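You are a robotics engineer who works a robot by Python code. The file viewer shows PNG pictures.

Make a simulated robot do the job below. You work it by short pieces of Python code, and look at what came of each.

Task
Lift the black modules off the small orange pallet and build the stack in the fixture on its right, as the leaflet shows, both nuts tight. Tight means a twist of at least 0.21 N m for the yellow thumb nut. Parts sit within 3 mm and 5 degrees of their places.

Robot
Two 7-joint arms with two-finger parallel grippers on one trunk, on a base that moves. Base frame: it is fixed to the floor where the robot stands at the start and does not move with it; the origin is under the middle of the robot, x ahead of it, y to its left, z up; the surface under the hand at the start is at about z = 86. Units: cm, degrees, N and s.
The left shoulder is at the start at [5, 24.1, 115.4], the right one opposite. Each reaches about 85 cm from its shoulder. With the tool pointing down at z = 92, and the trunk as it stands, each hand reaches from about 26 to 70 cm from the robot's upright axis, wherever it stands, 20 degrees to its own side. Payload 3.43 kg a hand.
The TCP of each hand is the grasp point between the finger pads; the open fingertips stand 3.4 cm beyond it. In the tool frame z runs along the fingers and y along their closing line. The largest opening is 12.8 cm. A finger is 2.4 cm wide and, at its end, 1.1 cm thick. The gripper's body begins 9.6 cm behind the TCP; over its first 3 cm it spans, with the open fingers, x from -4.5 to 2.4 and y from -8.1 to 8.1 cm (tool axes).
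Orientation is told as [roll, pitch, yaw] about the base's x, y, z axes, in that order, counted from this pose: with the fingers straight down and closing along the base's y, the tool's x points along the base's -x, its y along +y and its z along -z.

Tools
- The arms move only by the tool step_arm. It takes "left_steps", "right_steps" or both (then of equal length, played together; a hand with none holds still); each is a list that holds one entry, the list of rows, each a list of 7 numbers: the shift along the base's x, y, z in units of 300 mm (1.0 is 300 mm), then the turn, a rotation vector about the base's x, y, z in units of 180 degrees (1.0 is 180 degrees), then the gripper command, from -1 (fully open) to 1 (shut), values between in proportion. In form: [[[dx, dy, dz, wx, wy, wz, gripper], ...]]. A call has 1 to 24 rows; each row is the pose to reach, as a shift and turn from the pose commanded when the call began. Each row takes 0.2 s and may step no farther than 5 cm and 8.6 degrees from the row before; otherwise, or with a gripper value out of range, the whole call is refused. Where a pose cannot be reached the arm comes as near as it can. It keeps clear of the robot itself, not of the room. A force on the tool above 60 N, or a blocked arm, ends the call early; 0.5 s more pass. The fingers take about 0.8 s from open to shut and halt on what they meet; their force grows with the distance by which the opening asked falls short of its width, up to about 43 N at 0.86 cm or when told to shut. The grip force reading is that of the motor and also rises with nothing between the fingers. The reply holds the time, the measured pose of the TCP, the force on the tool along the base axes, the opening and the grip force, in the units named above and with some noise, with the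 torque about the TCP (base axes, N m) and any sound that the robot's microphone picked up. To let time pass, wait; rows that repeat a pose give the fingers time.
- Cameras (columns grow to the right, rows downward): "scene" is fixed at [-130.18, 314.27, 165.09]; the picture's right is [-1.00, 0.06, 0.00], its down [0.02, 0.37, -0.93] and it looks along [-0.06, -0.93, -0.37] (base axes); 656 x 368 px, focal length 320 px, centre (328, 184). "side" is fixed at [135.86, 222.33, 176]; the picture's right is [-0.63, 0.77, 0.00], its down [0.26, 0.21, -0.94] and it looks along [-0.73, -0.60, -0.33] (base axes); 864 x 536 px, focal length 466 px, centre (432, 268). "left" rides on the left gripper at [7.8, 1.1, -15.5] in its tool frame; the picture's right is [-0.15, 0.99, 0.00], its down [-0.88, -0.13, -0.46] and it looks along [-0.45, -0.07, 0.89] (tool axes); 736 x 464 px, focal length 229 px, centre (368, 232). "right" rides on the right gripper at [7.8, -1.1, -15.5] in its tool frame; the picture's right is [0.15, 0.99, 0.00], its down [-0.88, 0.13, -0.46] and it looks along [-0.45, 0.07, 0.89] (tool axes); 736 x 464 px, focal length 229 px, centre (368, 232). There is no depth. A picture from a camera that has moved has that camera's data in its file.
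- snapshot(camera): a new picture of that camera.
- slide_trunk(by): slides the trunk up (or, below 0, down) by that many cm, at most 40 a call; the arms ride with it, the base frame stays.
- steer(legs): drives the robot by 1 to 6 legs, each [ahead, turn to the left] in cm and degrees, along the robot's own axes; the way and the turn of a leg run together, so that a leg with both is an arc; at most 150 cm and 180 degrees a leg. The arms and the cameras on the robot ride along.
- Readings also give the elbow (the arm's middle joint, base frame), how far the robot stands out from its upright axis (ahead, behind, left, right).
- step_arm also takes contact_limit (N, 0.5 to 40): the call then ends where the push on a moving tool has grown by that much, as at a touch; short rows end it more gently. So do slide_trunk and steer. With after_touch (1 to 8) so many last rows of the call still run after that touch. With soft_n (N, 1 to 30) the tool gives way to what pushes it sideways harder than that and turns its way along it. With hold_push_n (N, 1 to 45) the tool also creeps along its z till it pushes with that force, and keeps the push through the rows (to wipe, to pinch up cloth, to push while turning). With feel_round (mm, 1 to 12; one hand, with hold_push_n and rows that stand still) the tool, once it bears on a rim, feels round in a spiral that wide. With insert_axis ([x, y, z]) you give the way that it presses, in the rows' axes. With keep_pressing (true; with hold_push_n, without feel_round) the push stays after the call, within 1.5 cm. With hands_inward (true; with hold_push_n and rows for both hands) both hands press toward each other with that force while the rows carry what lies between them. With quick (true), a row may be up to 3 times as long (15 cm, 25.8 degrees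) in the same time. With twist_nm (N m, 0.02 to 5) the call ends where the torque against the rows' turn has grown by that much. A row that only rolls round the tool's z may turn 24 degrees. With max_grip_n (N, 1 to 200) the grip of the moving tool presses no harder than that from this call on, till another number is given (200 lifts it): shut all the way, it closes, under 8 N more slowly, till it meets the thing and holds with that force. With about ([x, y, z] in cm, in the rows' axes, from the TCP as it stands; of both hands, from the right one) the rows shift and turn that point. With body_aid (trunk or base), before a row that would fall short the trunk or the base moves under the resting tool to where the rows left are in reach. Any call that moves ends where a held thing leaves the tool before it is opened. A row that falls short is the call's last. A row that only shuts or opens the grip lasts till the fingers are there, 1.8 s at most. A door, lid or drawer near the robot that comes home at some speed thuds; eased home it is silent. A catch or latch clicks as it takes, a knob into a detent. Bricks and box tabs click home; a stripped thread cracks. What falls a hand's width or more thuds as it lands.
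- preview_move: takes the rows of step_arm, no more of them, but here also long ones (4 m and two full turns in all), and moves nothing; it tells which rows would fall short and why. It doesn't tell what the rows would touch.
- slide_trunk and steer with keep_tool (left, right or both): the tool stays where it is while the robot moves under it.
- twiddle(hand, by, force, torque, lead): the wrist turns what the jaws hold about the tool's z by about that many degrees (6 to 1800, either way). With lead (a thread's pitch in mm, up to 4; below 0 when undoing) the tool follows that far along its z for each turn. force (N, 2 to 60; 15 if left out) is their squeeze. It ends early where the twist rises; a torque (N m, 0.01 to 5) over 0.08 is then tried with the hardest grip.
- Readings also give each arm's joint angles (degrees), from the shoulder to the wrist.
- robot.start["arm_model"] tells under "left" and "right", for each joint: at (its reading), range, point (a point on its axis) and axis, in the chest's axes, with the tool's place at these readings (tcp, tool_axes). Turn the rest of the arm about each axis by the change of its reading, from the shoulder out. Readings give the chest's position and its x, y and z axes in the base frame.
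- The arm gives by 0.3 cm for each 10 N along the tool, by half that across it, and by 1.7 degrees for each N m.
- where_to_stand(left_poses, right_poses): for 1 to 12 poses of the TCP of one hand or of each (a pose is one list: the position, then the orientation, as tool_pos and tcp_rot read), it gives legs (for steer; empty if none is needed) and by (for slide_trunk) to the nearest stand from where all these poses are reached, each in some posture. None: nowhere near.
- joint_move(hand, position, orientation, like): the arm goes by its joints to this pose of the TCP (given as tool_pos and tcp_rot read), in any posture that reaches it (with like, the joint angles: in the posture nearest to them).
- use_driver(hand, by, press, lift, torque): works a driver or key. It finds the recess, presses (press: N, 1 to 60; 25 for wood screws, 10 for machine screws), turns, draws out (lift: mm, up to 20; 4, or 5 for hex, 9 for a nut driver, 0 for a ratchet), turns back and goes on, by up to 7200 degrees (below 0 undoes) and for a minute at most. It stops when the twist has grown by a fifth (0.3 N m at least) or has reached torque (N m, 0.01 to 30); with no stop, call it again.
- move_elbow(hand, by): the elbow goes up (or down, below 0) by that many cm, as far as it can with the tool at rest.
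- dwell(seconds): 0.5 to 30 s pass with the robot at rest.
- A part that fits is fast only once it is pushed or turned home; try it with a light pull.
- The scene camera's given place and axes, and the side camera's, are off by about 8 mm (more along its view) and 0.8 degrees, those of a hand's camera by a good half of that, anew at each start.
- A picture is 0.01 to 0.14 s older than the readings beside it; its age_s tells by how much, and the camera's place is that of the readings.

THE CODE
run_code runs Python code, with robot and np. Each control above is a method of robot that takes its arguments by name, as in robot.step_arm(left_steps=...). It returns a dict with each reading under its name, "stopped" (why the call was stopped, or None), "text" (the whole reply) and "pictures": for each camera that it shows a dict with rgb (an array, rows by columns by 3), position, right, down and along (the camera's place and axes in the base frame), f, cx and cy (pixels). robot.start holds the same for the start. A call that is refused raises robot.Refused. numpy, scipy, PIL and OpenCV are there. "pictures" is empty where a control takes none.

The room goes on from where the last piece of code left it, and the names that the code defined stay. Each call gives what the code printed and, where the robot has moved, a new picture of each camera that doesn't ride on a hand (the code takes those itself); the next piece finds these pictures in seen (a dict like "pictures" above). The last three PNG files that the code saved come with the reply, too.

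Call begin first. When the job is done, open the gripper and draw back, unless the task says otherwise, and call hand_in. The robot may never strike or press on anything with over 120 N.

Request:
begin()

```text
The code runs in /workdir/runs/start0.
time_s: 0.0
left_tool_pos: [36.74, 24.19, 119.42]
left_tcp_rot: [-0.1, 0.0, 0.0]
left_wrist_force: [0.3, -0.1, -0.2]
left_ft_torque: [-0.03, -0.02, 0.01]
left_grip_width: 12.79
left_grip_force: 0.0
left_joint angles: [129.4, 49.2, -87.9, 100.3, -56.5, 115.2, -120.6]
left_elbow: [21.56, 46.04, 129.14]
right_tool_pos: [36.37, -7.96, 117.26]
right_tcp_rot: [0.0, 0.1, -0.1]
right_wrist_force: [0.1, 0.9, 1.7]
right_ft_torque: [-0.02, -0.04, -0.02]
right_grip_width: 12.79
right_grip_force: 0.1
right_joint angles: [138.4, 24.7, -101.8, 96.7, -45.8, 95.2, -110.7]
right_elbow: [24.67, -35.3, 136.82]
trunk travel left (down, up): [-32.5, 7.6]
robot x, y, heading: [0.01, 0.14, 0.3]
stands out: [41.5, 28.0, 52.6, 41.6]
chest position: [0.02, 0.02, 115.33]
chest axes: [[1.0, 0.0, 0.0], [0.0, 1.0, 0.0], [0.0, 0.0, 1.0]]
at 0 s; pictures: scene, side
```

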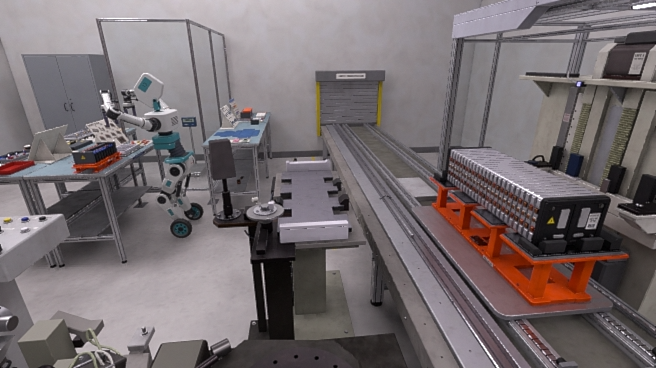

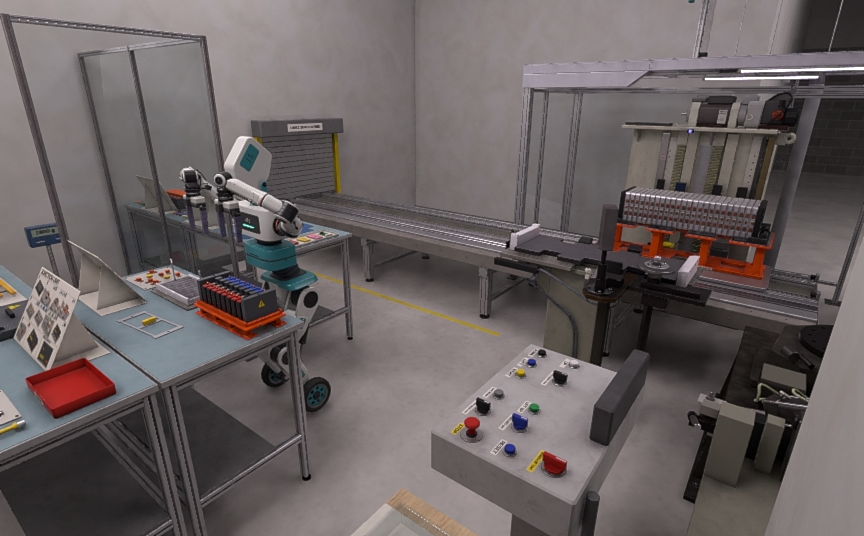

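```python
from PIL import Image
import cv2
print(robot.start.keys())
print(robot.start['arm_model'])
def snap(cam, name=None, scale=1):
    r=robot.snapshot(camera=cam)
    p=r['pictures'][cam]
    im=Image.fromarray(p['rgb'])
    if scale!=1: im=im.resize((int(im.width*scale),int(im.height*scale)),Image.LANCZOS)
    im.save(name or cam+'.png')
    return p
pl=snap('left',scale=2); pr=snap('right',scale=2)
print({k:v for k,v in pl.items() if k!='rgb'})
print({k:v for k,v in pr.items() if k!='rgb'})
```

```text
dict_keys(['stopped', 'text', 'time_s', 'left_tool_pos', 'left_tcp_rot', 'left_wrist_force', 'left_ft_torque', 'left_grip_width', 'left_grip_force', 'left_joint angles', 'left_elbow', 'right_tool_pos', 'right_tcp_rot', 'right_wrist_force', 'right_ft_torque', 'right_grip_width', 'right_grip_force', 'right_joint angles', 'right_elbow', 'trunk travel left (down, up)', 'robot x, y, heading', 'stands out', 'chest position', 'chest axes', 'pictures', 'arm_model'])
{'left': {'at': [129.44, 49.25, -87.94, 100.31, -56.5, 115.16, -120.65], 'range': [[-66.0, 170.0], [-23.0, 147.0], [-147.0, 147.0], [2.0, 144.0], [-164.0, 164.0], [-115.0, 115.0], [-172.0, 172.0]], 'point': [[5.0, 17.68, 0.0], [5.0, 24.12, 0.0], [9.69, 31.16, 3.86], [21.75, 46.29, 13.87], [27.39, 40.09, 18.96], [36.82, 24.23, 27.66], [36.82, 24.22, 22.16]], 'axis': [[0.0, -1.0, 0.0], [-0.6352, 0.0, 0.7723], [-0.5042, -0.7575, -0.4147], [0.6558, -0.0234, -0.7545], [-0.4626, 0.7774, -0.4262], [0.8595, 0.5112, -0.0003], [-0.0003, 0.0011, 1.0]], 'slides': [False, False, False, False, False, False, False], 'tcp': [36.83, 24.2, 4.06], 'tool_axes': [[-1.0, -0.0016, -0.0003], [-0.0016, 1.0, -0.0011], [0.0003, -0.0011, -1.0]]}, 'right': {'at': [138.38, 24.75, -101.78, 96.66, -45.81, 95.2, -110.68], 'range': [[-66.0, 170.0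], [-23.0, 147.0], [-147.0, 147.0], [2.0, 144.0], [-164.0, 164.0], [-115.0, 115.0], [-172.0, 172.0]], 'point': [[5.0, -17.67, 0.0], [5.0, -24.11, 0.0], [10.61, -28.01, 6.31], [24.55, -35.31, 21.39], [29.23, -27.0, 23.65], [36.41, -7.99, 25.5], [36.41, -7.99, 20.0]], 'axis': [[0.0, -1.0, 0.0], [0.7475, 0.0, -0.6642], [0.6032, -0.4186, 0.6789], [-0.675, 0.1854, 0.7141], [0.352, 0.9316, 0.0908], [-0.9355, 0.3534, 0.0], [0.0, 0.0002, -1.0]], 'slides': [False, False, False, False, False, False, False], 'tcp': [36.41, -7.99, 1.9], 'tool_axes': [[-1.0, 0.0003, 0.0], [0.0003, 1.0, 0.0002], [0.0, 0.0002, -1.0]]}}
{'position': array([ 29.18,  25.43, 134.89]), 'right': array([ 0.1459,  0.9893, -0.0017]), 'down': array([ 0.8806, -0.1292,  0.4559]), 'along': array([ 0.4509, -0.068 , -0.89  ]), 'f': 229.2, 'cx': 368.0, 'cy': 232.0, 'age_s': 0.032}
{'position': array([ 28.58,  -9.25, 132.79]), 'right': array([-1.451e-01,  9.895e-01,  1.000e-04]), 'down': array([0.8813, 0.1292, 0.4547]), 'along': array([ 0.4498,  0.0661, -0.8907]), 'f': 229.2, 'cx': 368.0, 'cy': 232.0, 'age_s': 0.033}
at 0 s; pictures: left.png, right.png
```

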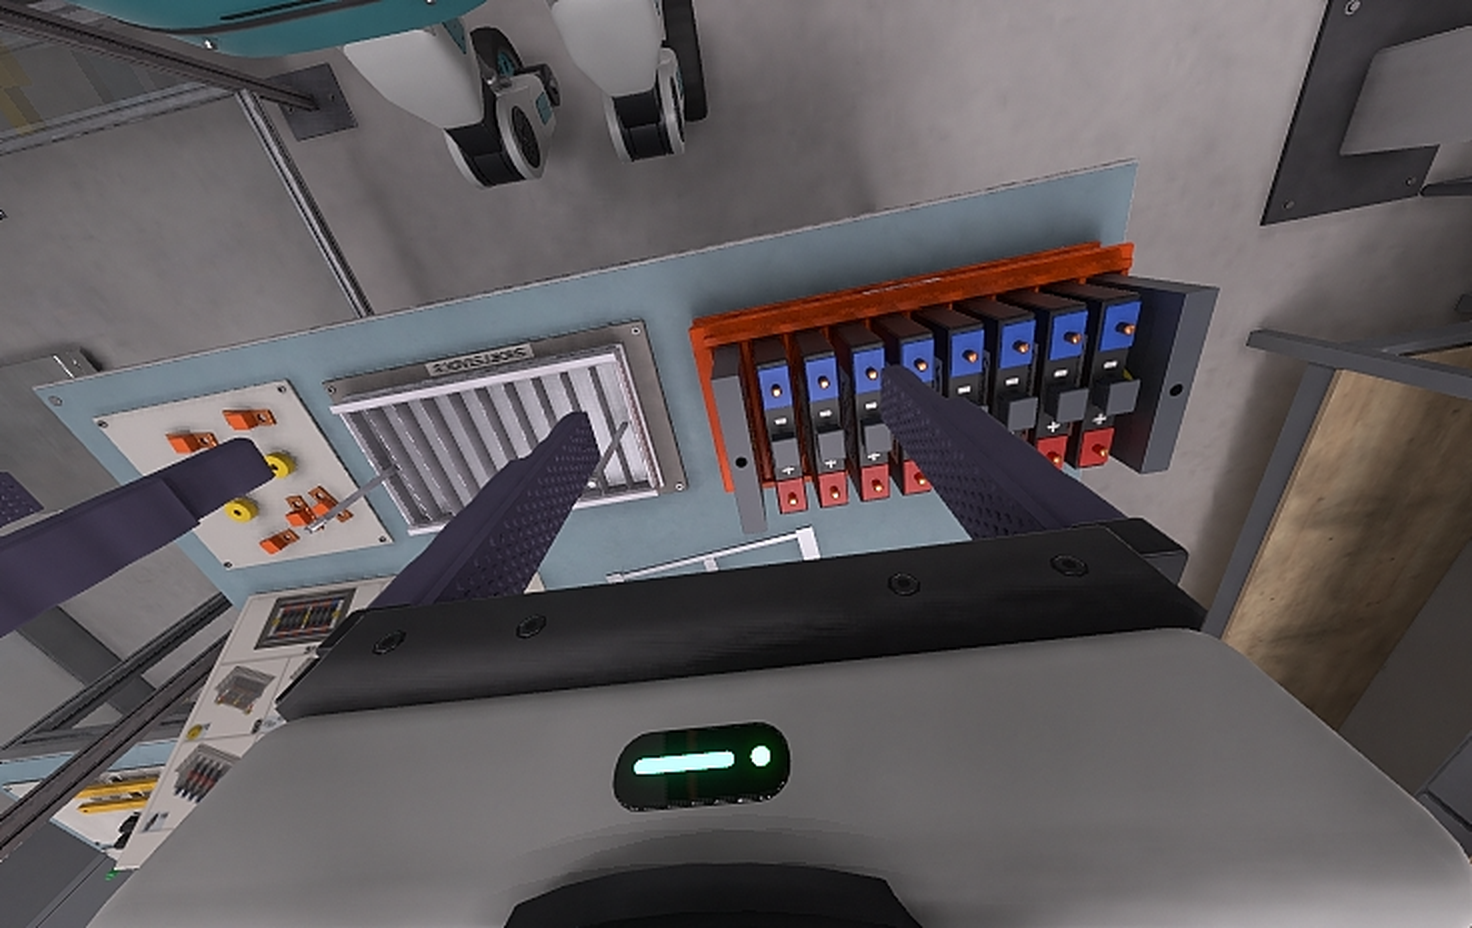

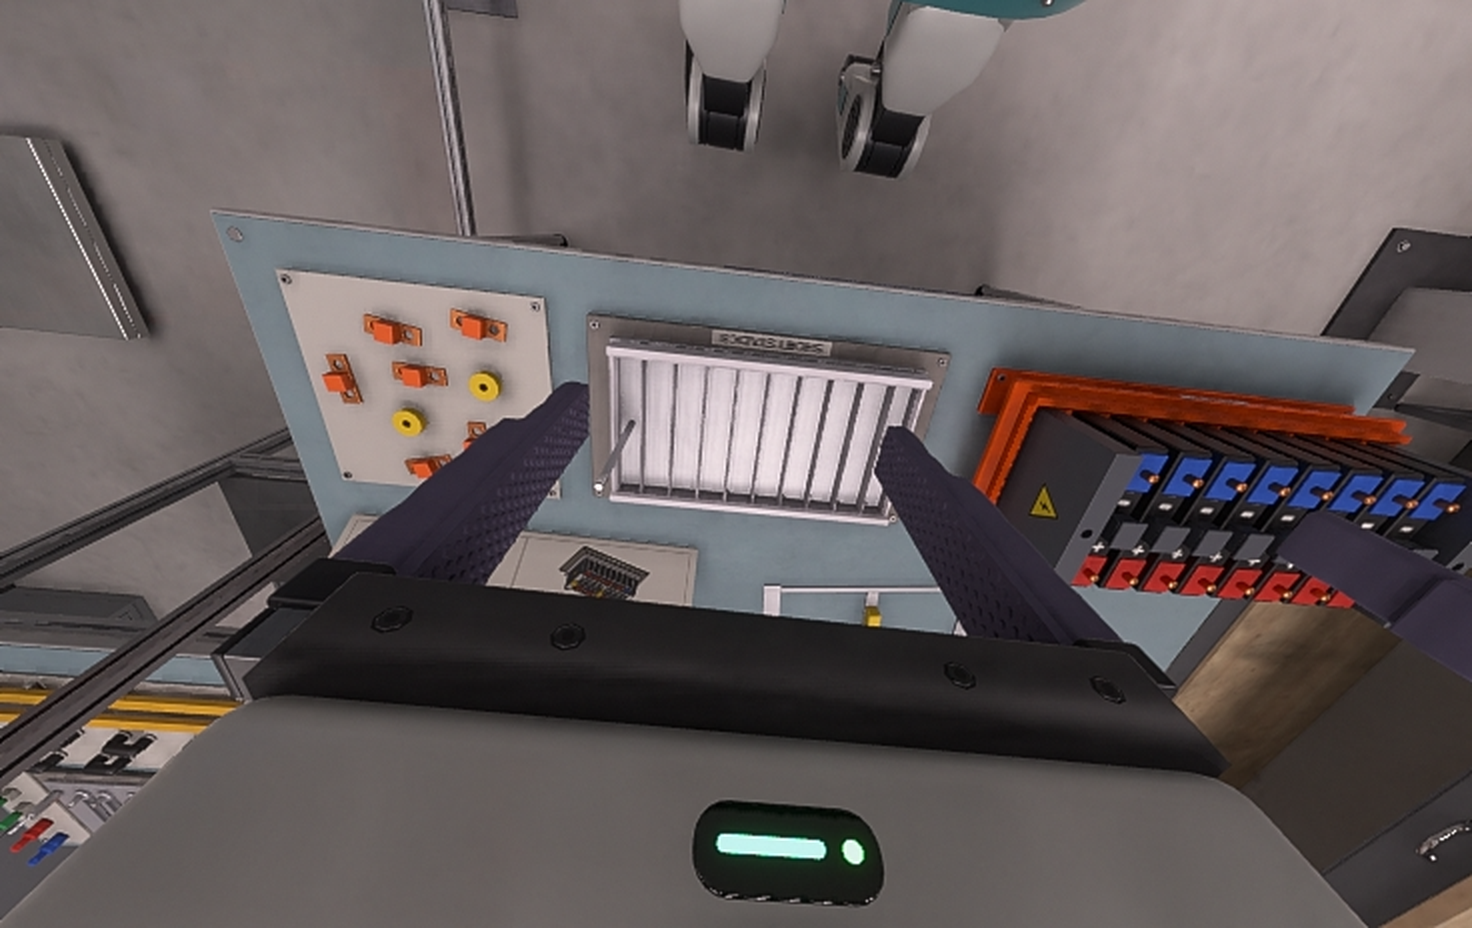

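```python
from scipy.spatial.transform import Rotation as Rot
import time, pickle
R0=np.diag([-1.,1.,-1.])
def rpy2R(rpy): return Rot.from_euler('xyz',rpy,degrees=True).as_matrix()@R0
def R2rpy(R): return Rot.from_matrix(R@R0.T).as_euler('xyz',degrees=True)
S={'last':robot.start}
cmd={h:{'p':np.array(robot.start[h+'_tool_pos'],float),'R':rpy2R(robot.start[h+'_tcp_rot']),'g':-1.0} for h in('left','right')}
def upd(r):
    S['last']=r
    return r
def meas(h): 
    r=S['last']; return np.array(r[h+'_tool_pos'],float), rpy2R(r[h+'_tcp_rot'])
def show(r,h):
    print(h,'pos',r[h+'_tool_pos'],'rot',r[h+'_tcp_rot'],'F',r[h+'_wrist_force'],'T',r[h+'_ft_torque'],'w',r[h+'_grip_width'],'gf',r[h+'_grip_force'],'stopped',r['stopped'])
def g_of(w): return float(np.clip(1-2*w/12.8,-1,1))
def rows_to(p0,Ra,p1,Rb,g,step=4.0,ang=7.5,nmin=1):
    d=np.array(p1,float)-p0; rv=Rot.from_matrix(Rb@Ra.T).as_rotvec()
    n=int(max(nmin,np.ceil(np.linalg.norm(d)/step),np.ceil(np.degrees(np.linalg.norm(rv))/ang)))
    return [list(d*(i/n)/30)+list(rv*(i/n)/np.pi)+[g] for i in range(1,n+1)]
def preview(h,p,rpy):
    p0,Ra=meas(h)
    rows=rows_to(p0,Ra,p,rpy2R(rpy),cmd[h]['g'],step=8,ang=15)
    r=robot.preview_move(**{h+'_steps':[rows]}); print(r['text']); return r
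preview('right',[42,-28,122],[0,-50,0])
print(robot.start['text'])
```

```text
every row is in reach
time_s: 0.0
left_tool_pos: [36.74, 24.19, 119.42]
left_tcp_rot: [-0.1, 0.0, 0.0]
left_wrist_force: [0.3, -0.1, -0.2]
left_ft_torque: [-0.03, -0.02, 0.01]
left_grip_width: 12.79
left_grip_force: 0.0
left_joint angles: [129.4, 49.2, -87.9, 100.3, -56.5, 115.2, -120.6]
left_elbow: [21.56, 46.04, 129.14]
right_tool_pos: [36.37, -7.96, 117.26]
right_tcp_rot: [0.0, 0.1, -0.1]
right_wrist_force: [0.1, 0.9, 1.7]
right_ft_torque: [-0.02, -0.04, -0.02]
right_grip_width: 12.79
right_grip_force: 0.1
right_joint angles: [138.4, 24.7, -101.8, 96.7, -45.8, 95.2, -110.7]
right_elbow: [24.67, -35.3, 136.82]
trunk travel left (down, up): [-32.5, 7.6]
robot x, y, heading: [0.01, 0.14, 0.3]
stands out: [41.5, 28.0, 52.6, 41.6]
chest position: [0.02, 0.02, 115.33]
chest axes: [[1.0, 0.0, 0.0], [0.0, 1.0, 0.0], [0.0, 0.0, 1.0]]
at 0 s; pictures: scene, side
```

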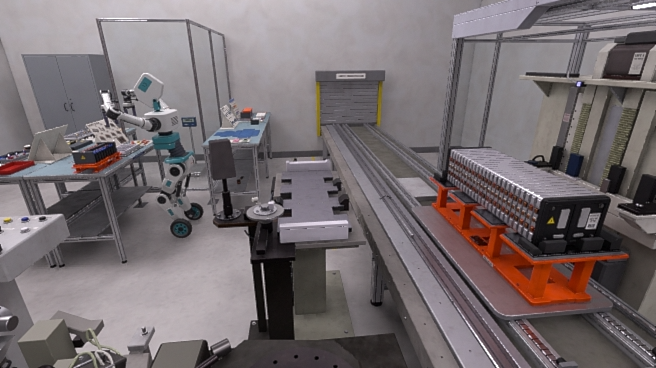

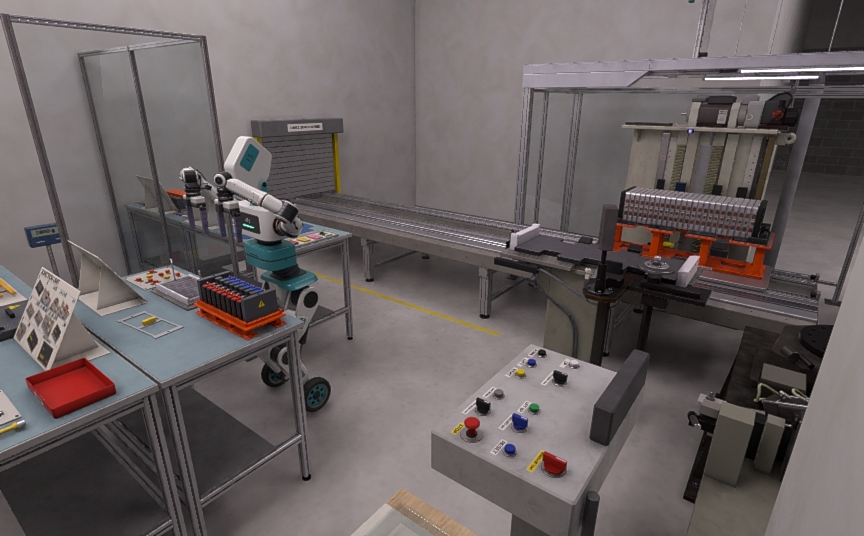

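```python
def play(h,rows,**kw):
    r=None
    r=upd(robot.step_arm(**{h+'_steps':[rows]},**kw))
    return r
def move(h,p=None,rpy=None,g=None,R=None,step=4.0,ang=7.5,nmin=1,quiet=False,tail=0,**kw):
    if g is not None: cmd[h]['g']=g
    g=cmd[h]['g']
    p0,Ra=meas(h)
    p1=p0 if p is None else np.array(p,float)
    Rb=R if R is not None else (Ra if rpy is None else rpy2R(rpy))
    d=p1-p0; rv=Rot.from_matrix(Rb@Ra.T).as_rotvec()
    n=int(max(nmin,np.ceil(np.linalg.norm(d)/step),np.ceil(np.degrees(np.linalg.norm(rv))/ang)))
    done=0
    while done<n:
        k=min(24-tail,n-done)
        rows=[list(d*(i/n)/30)+list(rv*(i/n)/np.pi)+[g] for i in range(1,k+1)]
        if done+k==n: rows+= [rows[-1]]*tail
        r=play(h,rows,**kw); done+=k
        if r['stopped']: break
    if not quiet or r['stopped']: show(r,h)
    return r
PICS={}
def snap(cam,name=None,scale=2,rot=True,crop=None):
    r=robot.snapshot(camera=cam)
    p=r['pictures'][cam]
    name=name or cam
    PICS[name]=p
    im=Image.fromarray(p['rgb'])
    if crop: im=im.crop(crop)
    if scale!=1: im=im.resize((int(im.width*scale),int(im.height*scale)),Image.LANCZOS)
    if rot: im=im.rotate(180)
    im.save(name+'.png')
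    return p
move('right',[42,-28,122],[0,-50,0])
p=snap('right','lf1')
```

```text
right pos [42.09, -27.93, 122.0] rot [-0.3, -50.5, 0.2] F [0.1, 0.1, -0.1] T [0.0, -0.03, -0.01] w 12.79 gf 0.0 stopped None
at 2 s; pictures: scene, side, lf1.png
```

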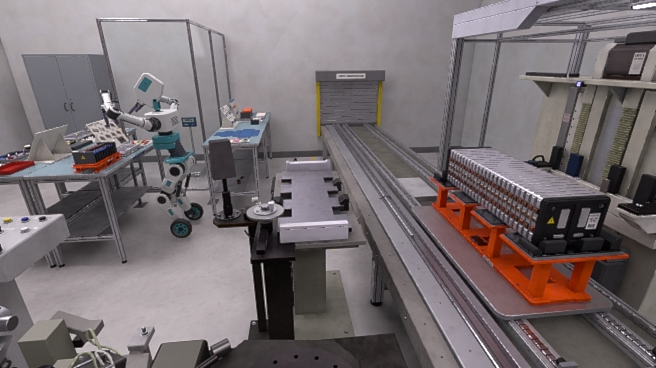

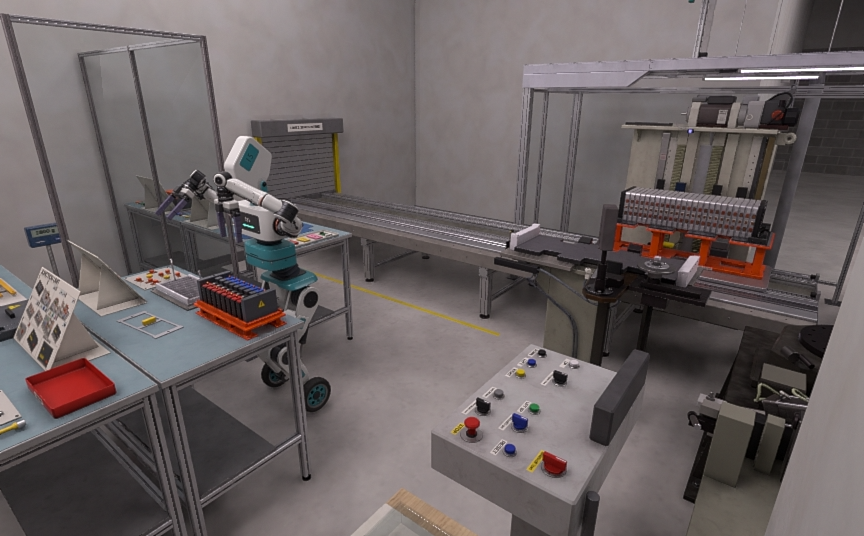

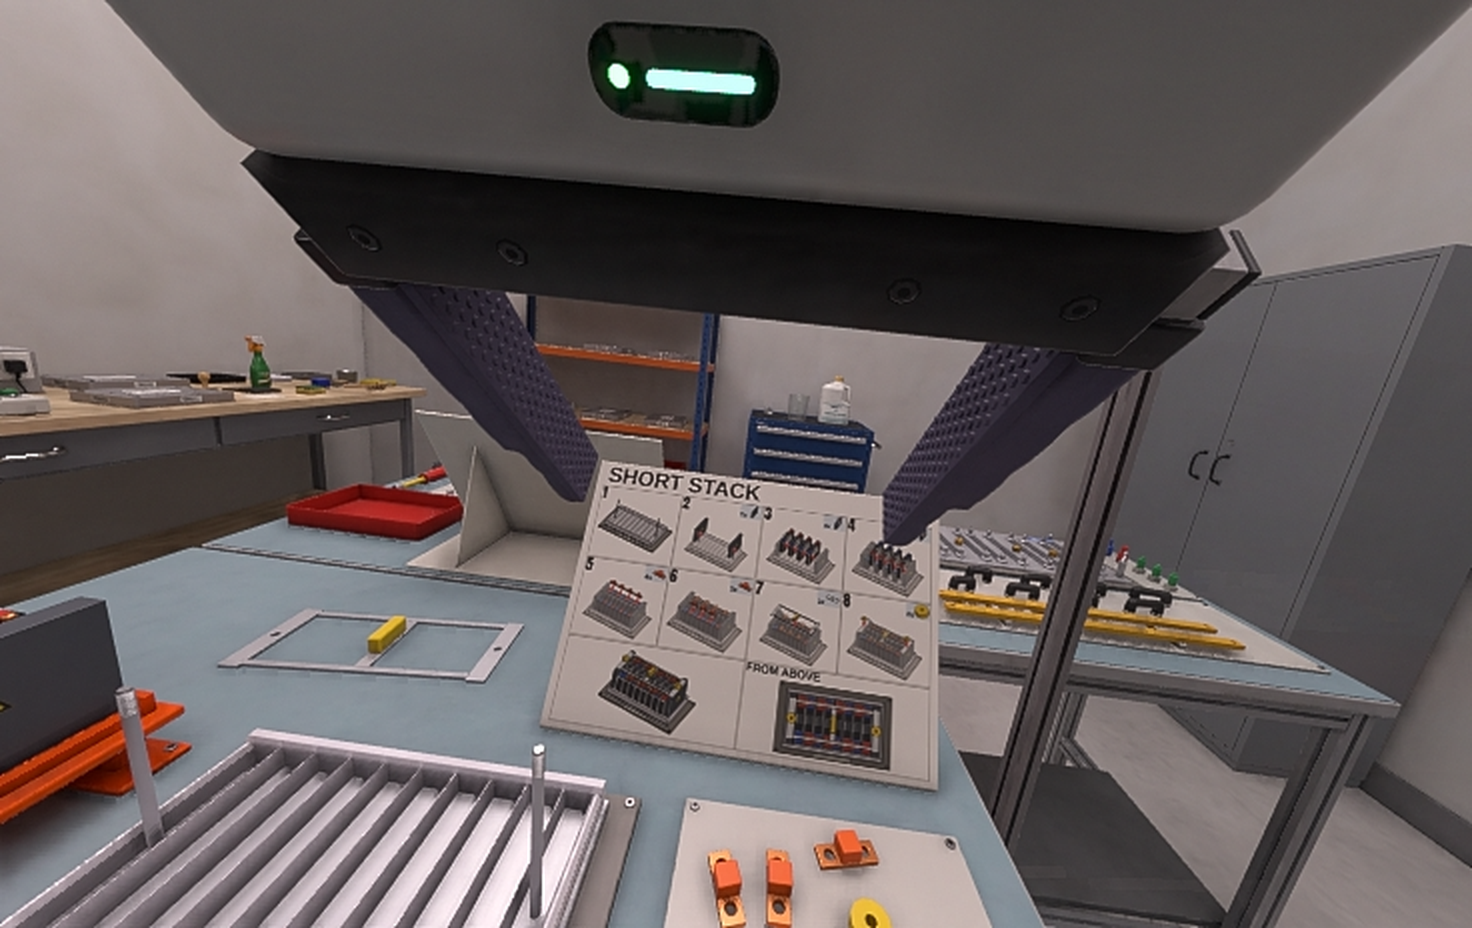

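```python
def ray(p,u,v):
    d=p['along']+(u-p['cx'])/p['f']*p['right']+(v-p['cy'])/p['f']*p['down']
    return np.array(p['position'],float),d/np.linalg.norm(d)
def unrot(u,v,s=2): return 736-u/s, 464-v/s
def onz(p,u,v,z):
    o,d=ray(p,u,v); return o+d*(z-o[2])/d[2]
def tri(obs):
    A=np.zeros((3,3));b=np.zeros(3)
    for p,u,v in obs:
        o,d=ray(p,u,v); M=np.eye(3)-np.outer(d,d); A+=M; b+=M@o
    X=np.linalg.solve(A,b)
    res=[np.linalg.norm((np.eye(3)-np.outer(ray(p,u,v)[1],ray(p,u,v)[1]))@(X-ray(p,u,v)[0])) for p,u,v in obs]
    return X,np.round(res,2)
def proj(p,X):
    d=np.array(X,float)-p['position']; z=d@p['along']
    return np.stack([p['cx']+p['f']*(d@p['right'])/z,p['cy']+p['f']*(d@p['down'])/z],-1)
p=PICS['lf1']
print(p['position'])
a=onz(p,*unrot(541,724),86); b=onz(p,*unrot(938,789),86); print(a,b)
o,d=ray(p,*unrot(603,460)); print(o+d*(a[1]-o[1])/d[1])
print(tri([(p,*unrot(603,460)),(robot.start['pictures']['side'],68,242)]))
print(tri([(p,*unrot(539,748)),(pr,599/2,487/2)]))
print(tri([(p,*unrot(630,801)),(pr,599/2,487/2)]))
print(tri([(p,*unrot(870,914)),(pr,408/2,422/2),(pl,241/2,509/2)]))
```

```text
[ 24.97 -29.25 125.93]
[64.72769021 -9.24452587 86.        ] [ 65.2702891  -50.94222782  86.        ]
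[ 78.81940373  -9.24452587 112.01056606]
(array([ 85.38590777,  -9.34653479, 116.56259953]), array([6.33, 6.33]))
(array([ 48.33790747, -17.45405445, 100.74335949]), array([0.08, 0.08]))
(array([ 57.32570137, -21.19334046,  86.72327117]), array([0.2, 0.2]))
(array([ 51.83428886, -41.4460088 ,  86.44133828]), array([0.55, 0.3 , 0.81]))
at 2 s; pictures: none, as the robot has not moved
```

```python
preview('right',[65,-29,108],[0,-48,0])
move('right',[55,-29,118],[0,-48,0],quiet=True)
move('right',[65,-29,108],[0,-48,0])
p=snap('right','lf2',scale=4,crop=(170,0,570,290))
```

```text
every row is in reach
right pos [64.83, -28.95, 108.22] rot [0.0, -48.2, 0.2] F [-0.9, 0.0, 0.6] T [0.03, 0.03, 0.01] w 12.79 gf 0.1 stopped None
at 4 s; pictures: scene, side, lf2.png
```

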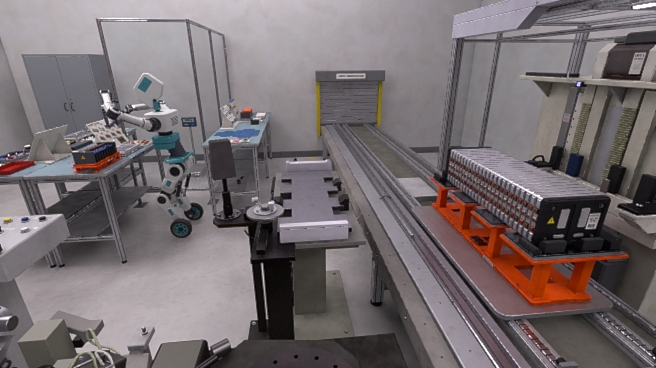

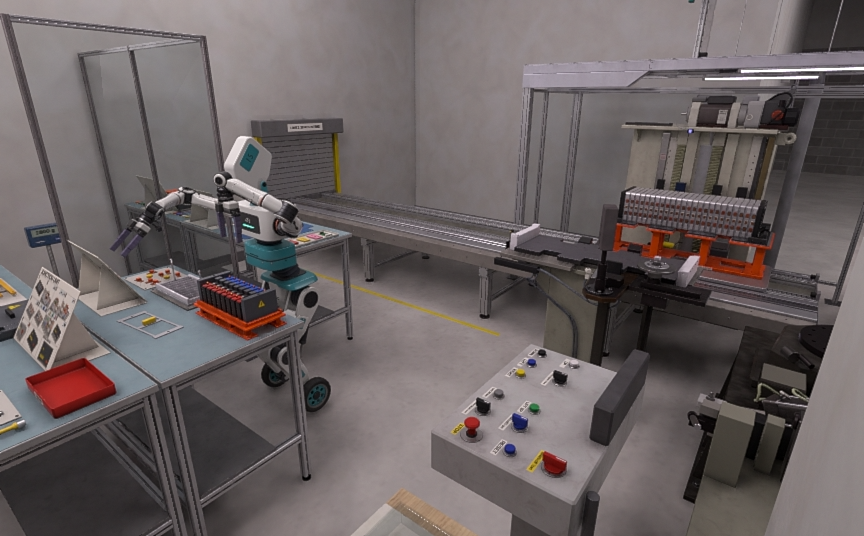

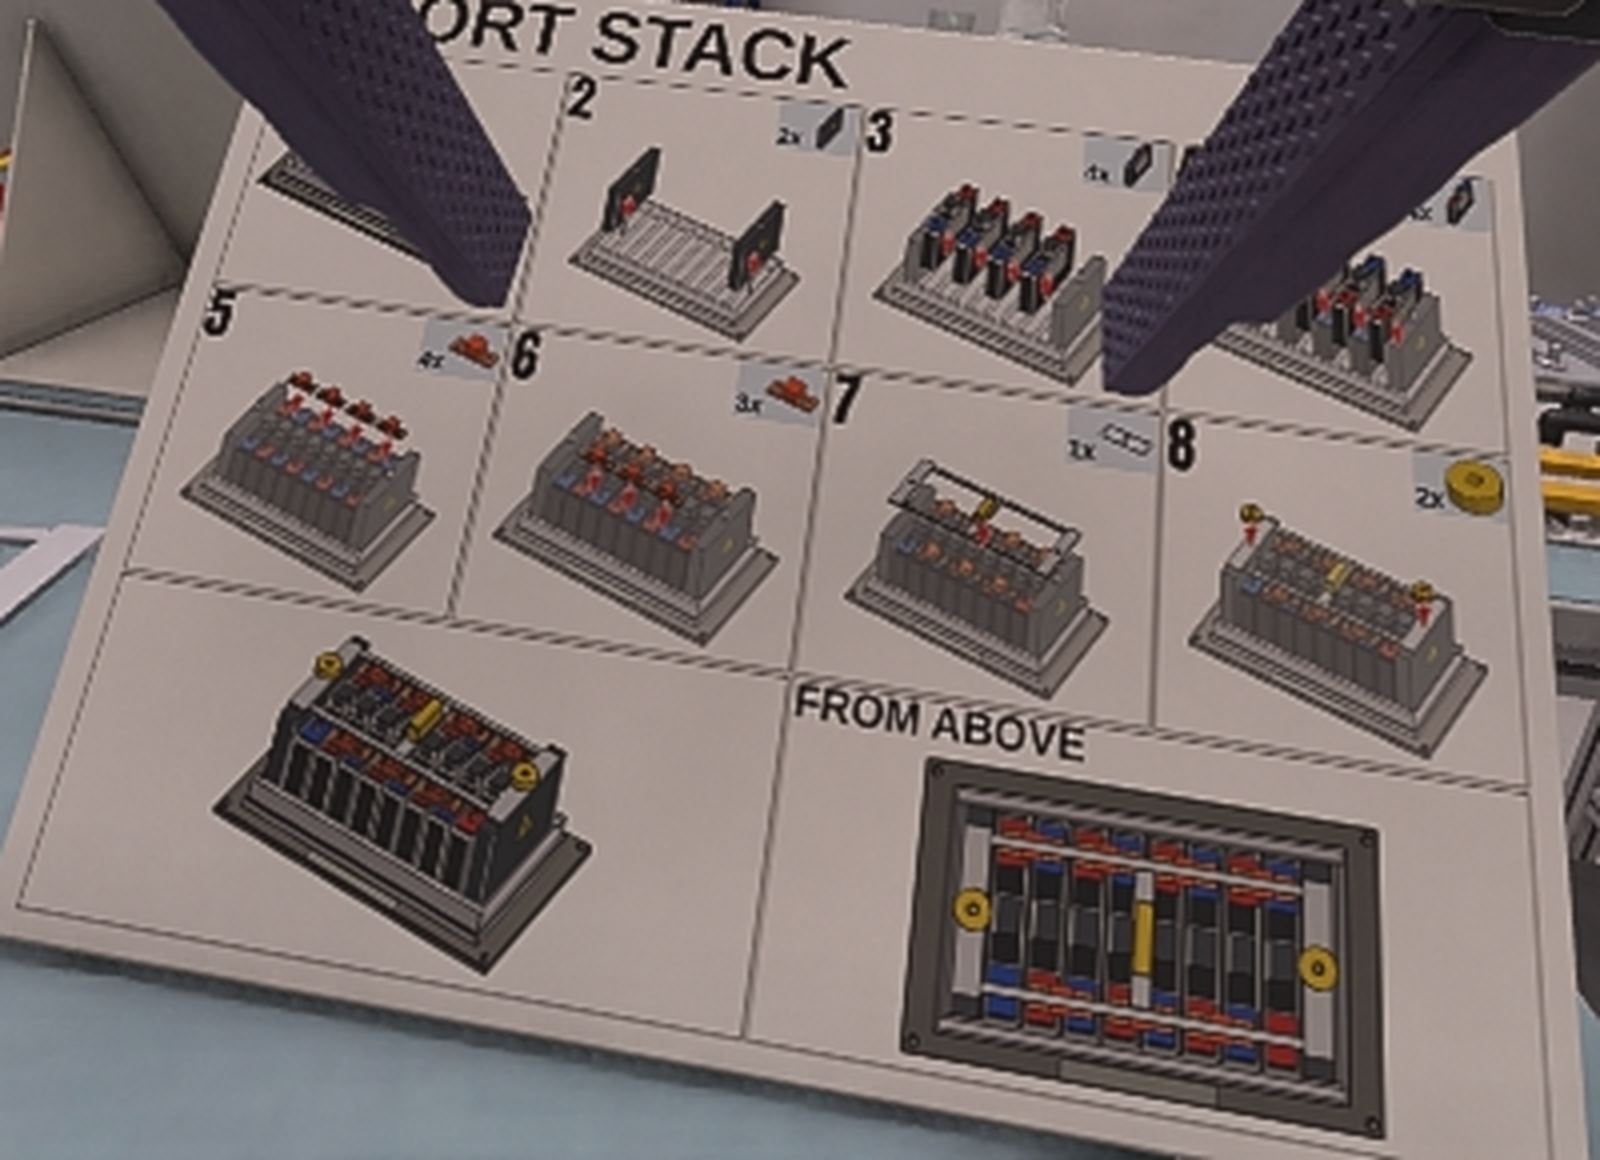

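```python
move('right',[69.5,-19,113],[0,-48,0])
p=snap('right','lf3',scale=5,crop=(230,40,520,260))
move('right',[69.5,-40,113],[0,-48,0])
p=snap('right','lf4',scale=5,crop=(230,40,520,260))
move('right',[64,-40,104],[0,-42,0])
p=snap('right','lf5',scale=5,crop=(230,10,520,230))
```

```text
right pos [69.63, -19.09, 113.0] rot [0.1, -48.1, -0.2] F [0.6, 0.5, 0.9] T [0.02, 0.0, 0.01] w 12.79 gf 0.1 stopped None
right pos [69.8, -40.0, 113.06] rot [0.1, -48.1, -0.2] F [0.3, 0.1, -0.1] T [0.01, 0.04, 0.0] w 12.79 gf 0.0 stopped None
right pos [63.84, -40.04, 103.86] rot [-0.3, -42.0, 0.4] F [-0.2, 0.6, -0.5] T [-0.01, 0.01, -0.04] w 12.79 gf 0.1 stopped None
at 8 s; pictures: scene, side, lf3.png, lf4.png, lf5.png
```

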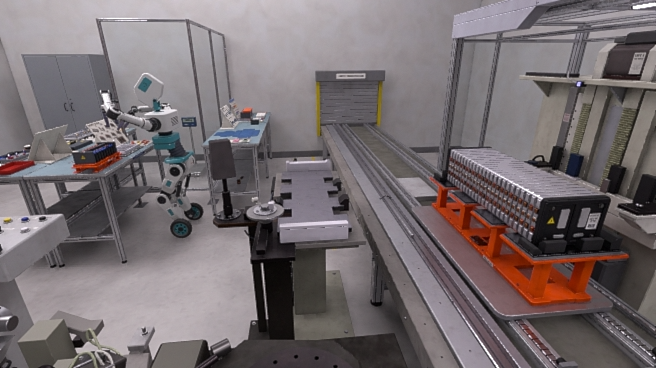

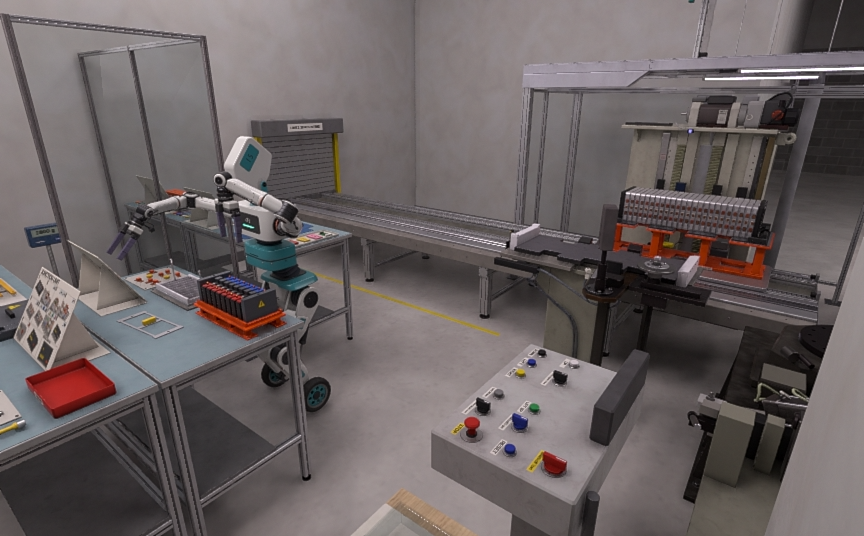

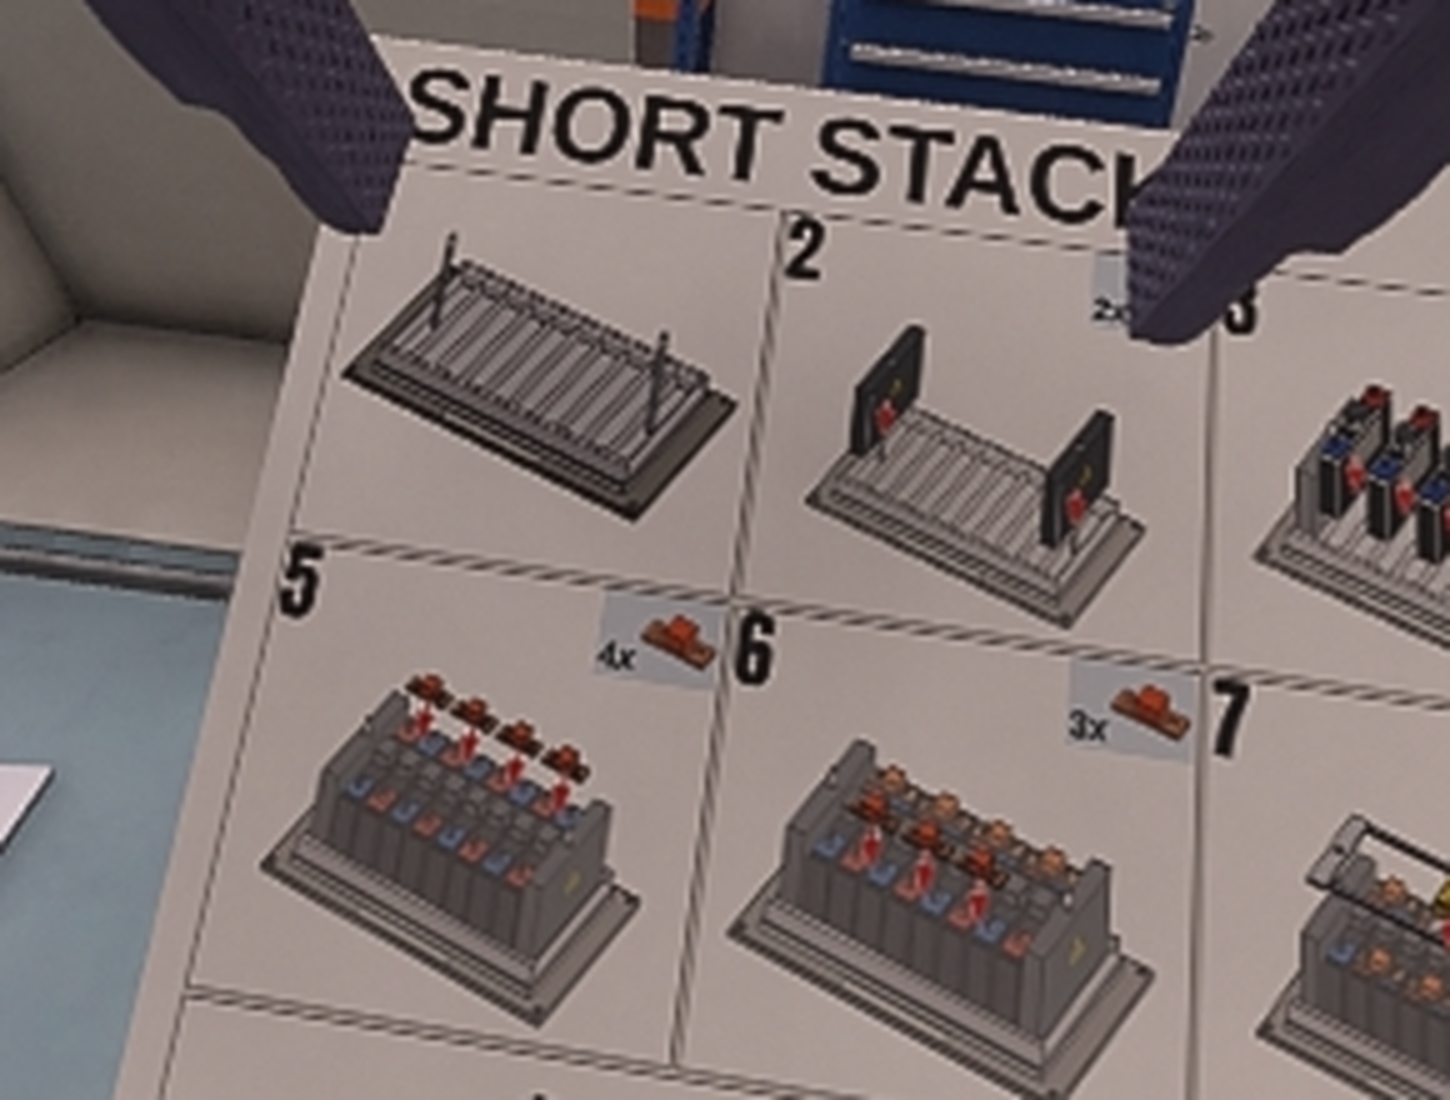

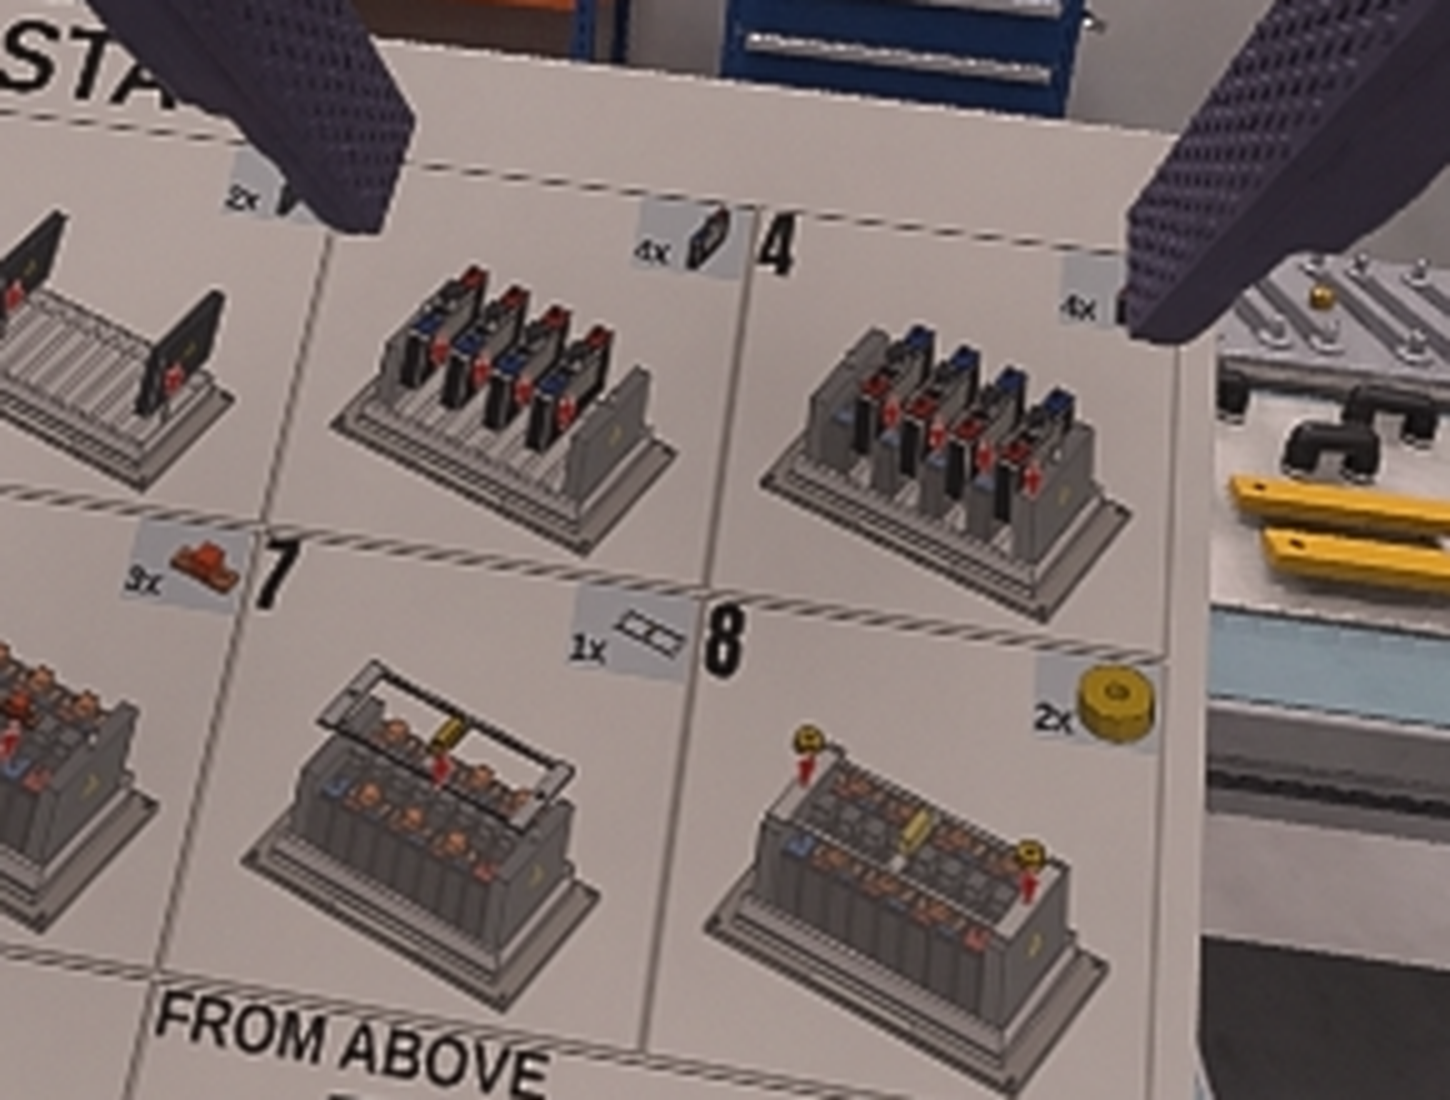

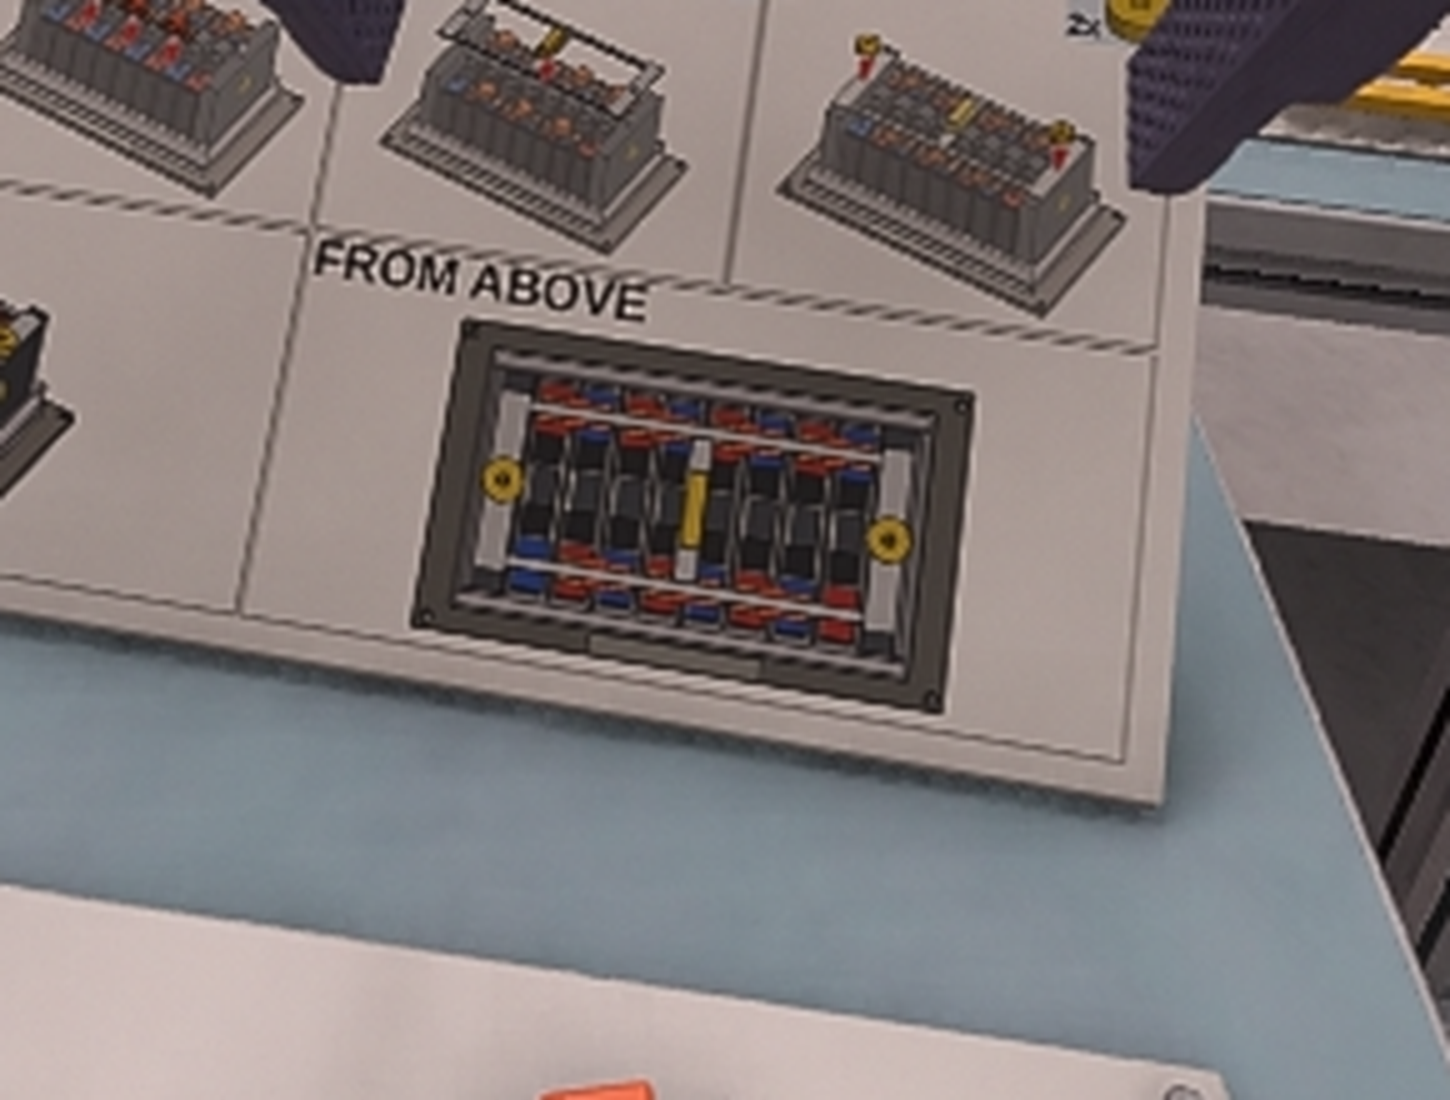

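```python
VIEWS={}
def rec(h,name,**kw):
    d=upd(robot.dwell(seconds=0.5))
    r=robot.snapshot(camera=h)
    p=r['pictures'][h]; 
    p['hand']=h
    p['tool']=(np.array(d[h+'_tool_pos']),np.array(d[h+'_tcp_rot']))
    PICS[name]=p; VIEWS[name]=p
    save(name,**kw)
    return p
def save(name,scale=2,crop=None,rot=True,out=None):
    im=Image.fromarray(PICS[name]['rgb'])
    if crop: im=im.crop(crop)
    if scale!=1: im=im.resize((int(im.width*scale),int(im.height*scale)),Image.LANCZOS)
    if rot: im=im.rotate(180)
    im.save((out or name)+'.png')
move('right',[55,-38,112],[0,-20,0],quiet=True)
move('right',[53,-38,100],[0,0,0])
rec('right','r1')
move('right',[53,-38,112],[0,0,0],quiet=True)
move('right',[55,-10,108],[0,0,0])
rec('right','r2')
print(robot.snapshot(camera='right').keys())
print(robot.snapshot(camera='right')['text'])
```

```text
right pos [53.0, -37.6, 99.88] rot [-0.1, 0.1, -0.2] F [0.4, -0.4, 0.3] T [0.01, 0.04, 0.03] w 12.79 gf 0.0 stopped None
right pos [54.96, -10.29, 107.73] rot [-0.2, 0.1, 0.1] F [-0.3, -0.7, -0.2] T [0.04, -0.02, -0.01] w 12.79 gf 0.1 stopped None
dict_keys(['stopped', 'text', 'taken', 'pictures'])
taken
at 15 s; pictures: scene, side, r1.png, r2.png
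```

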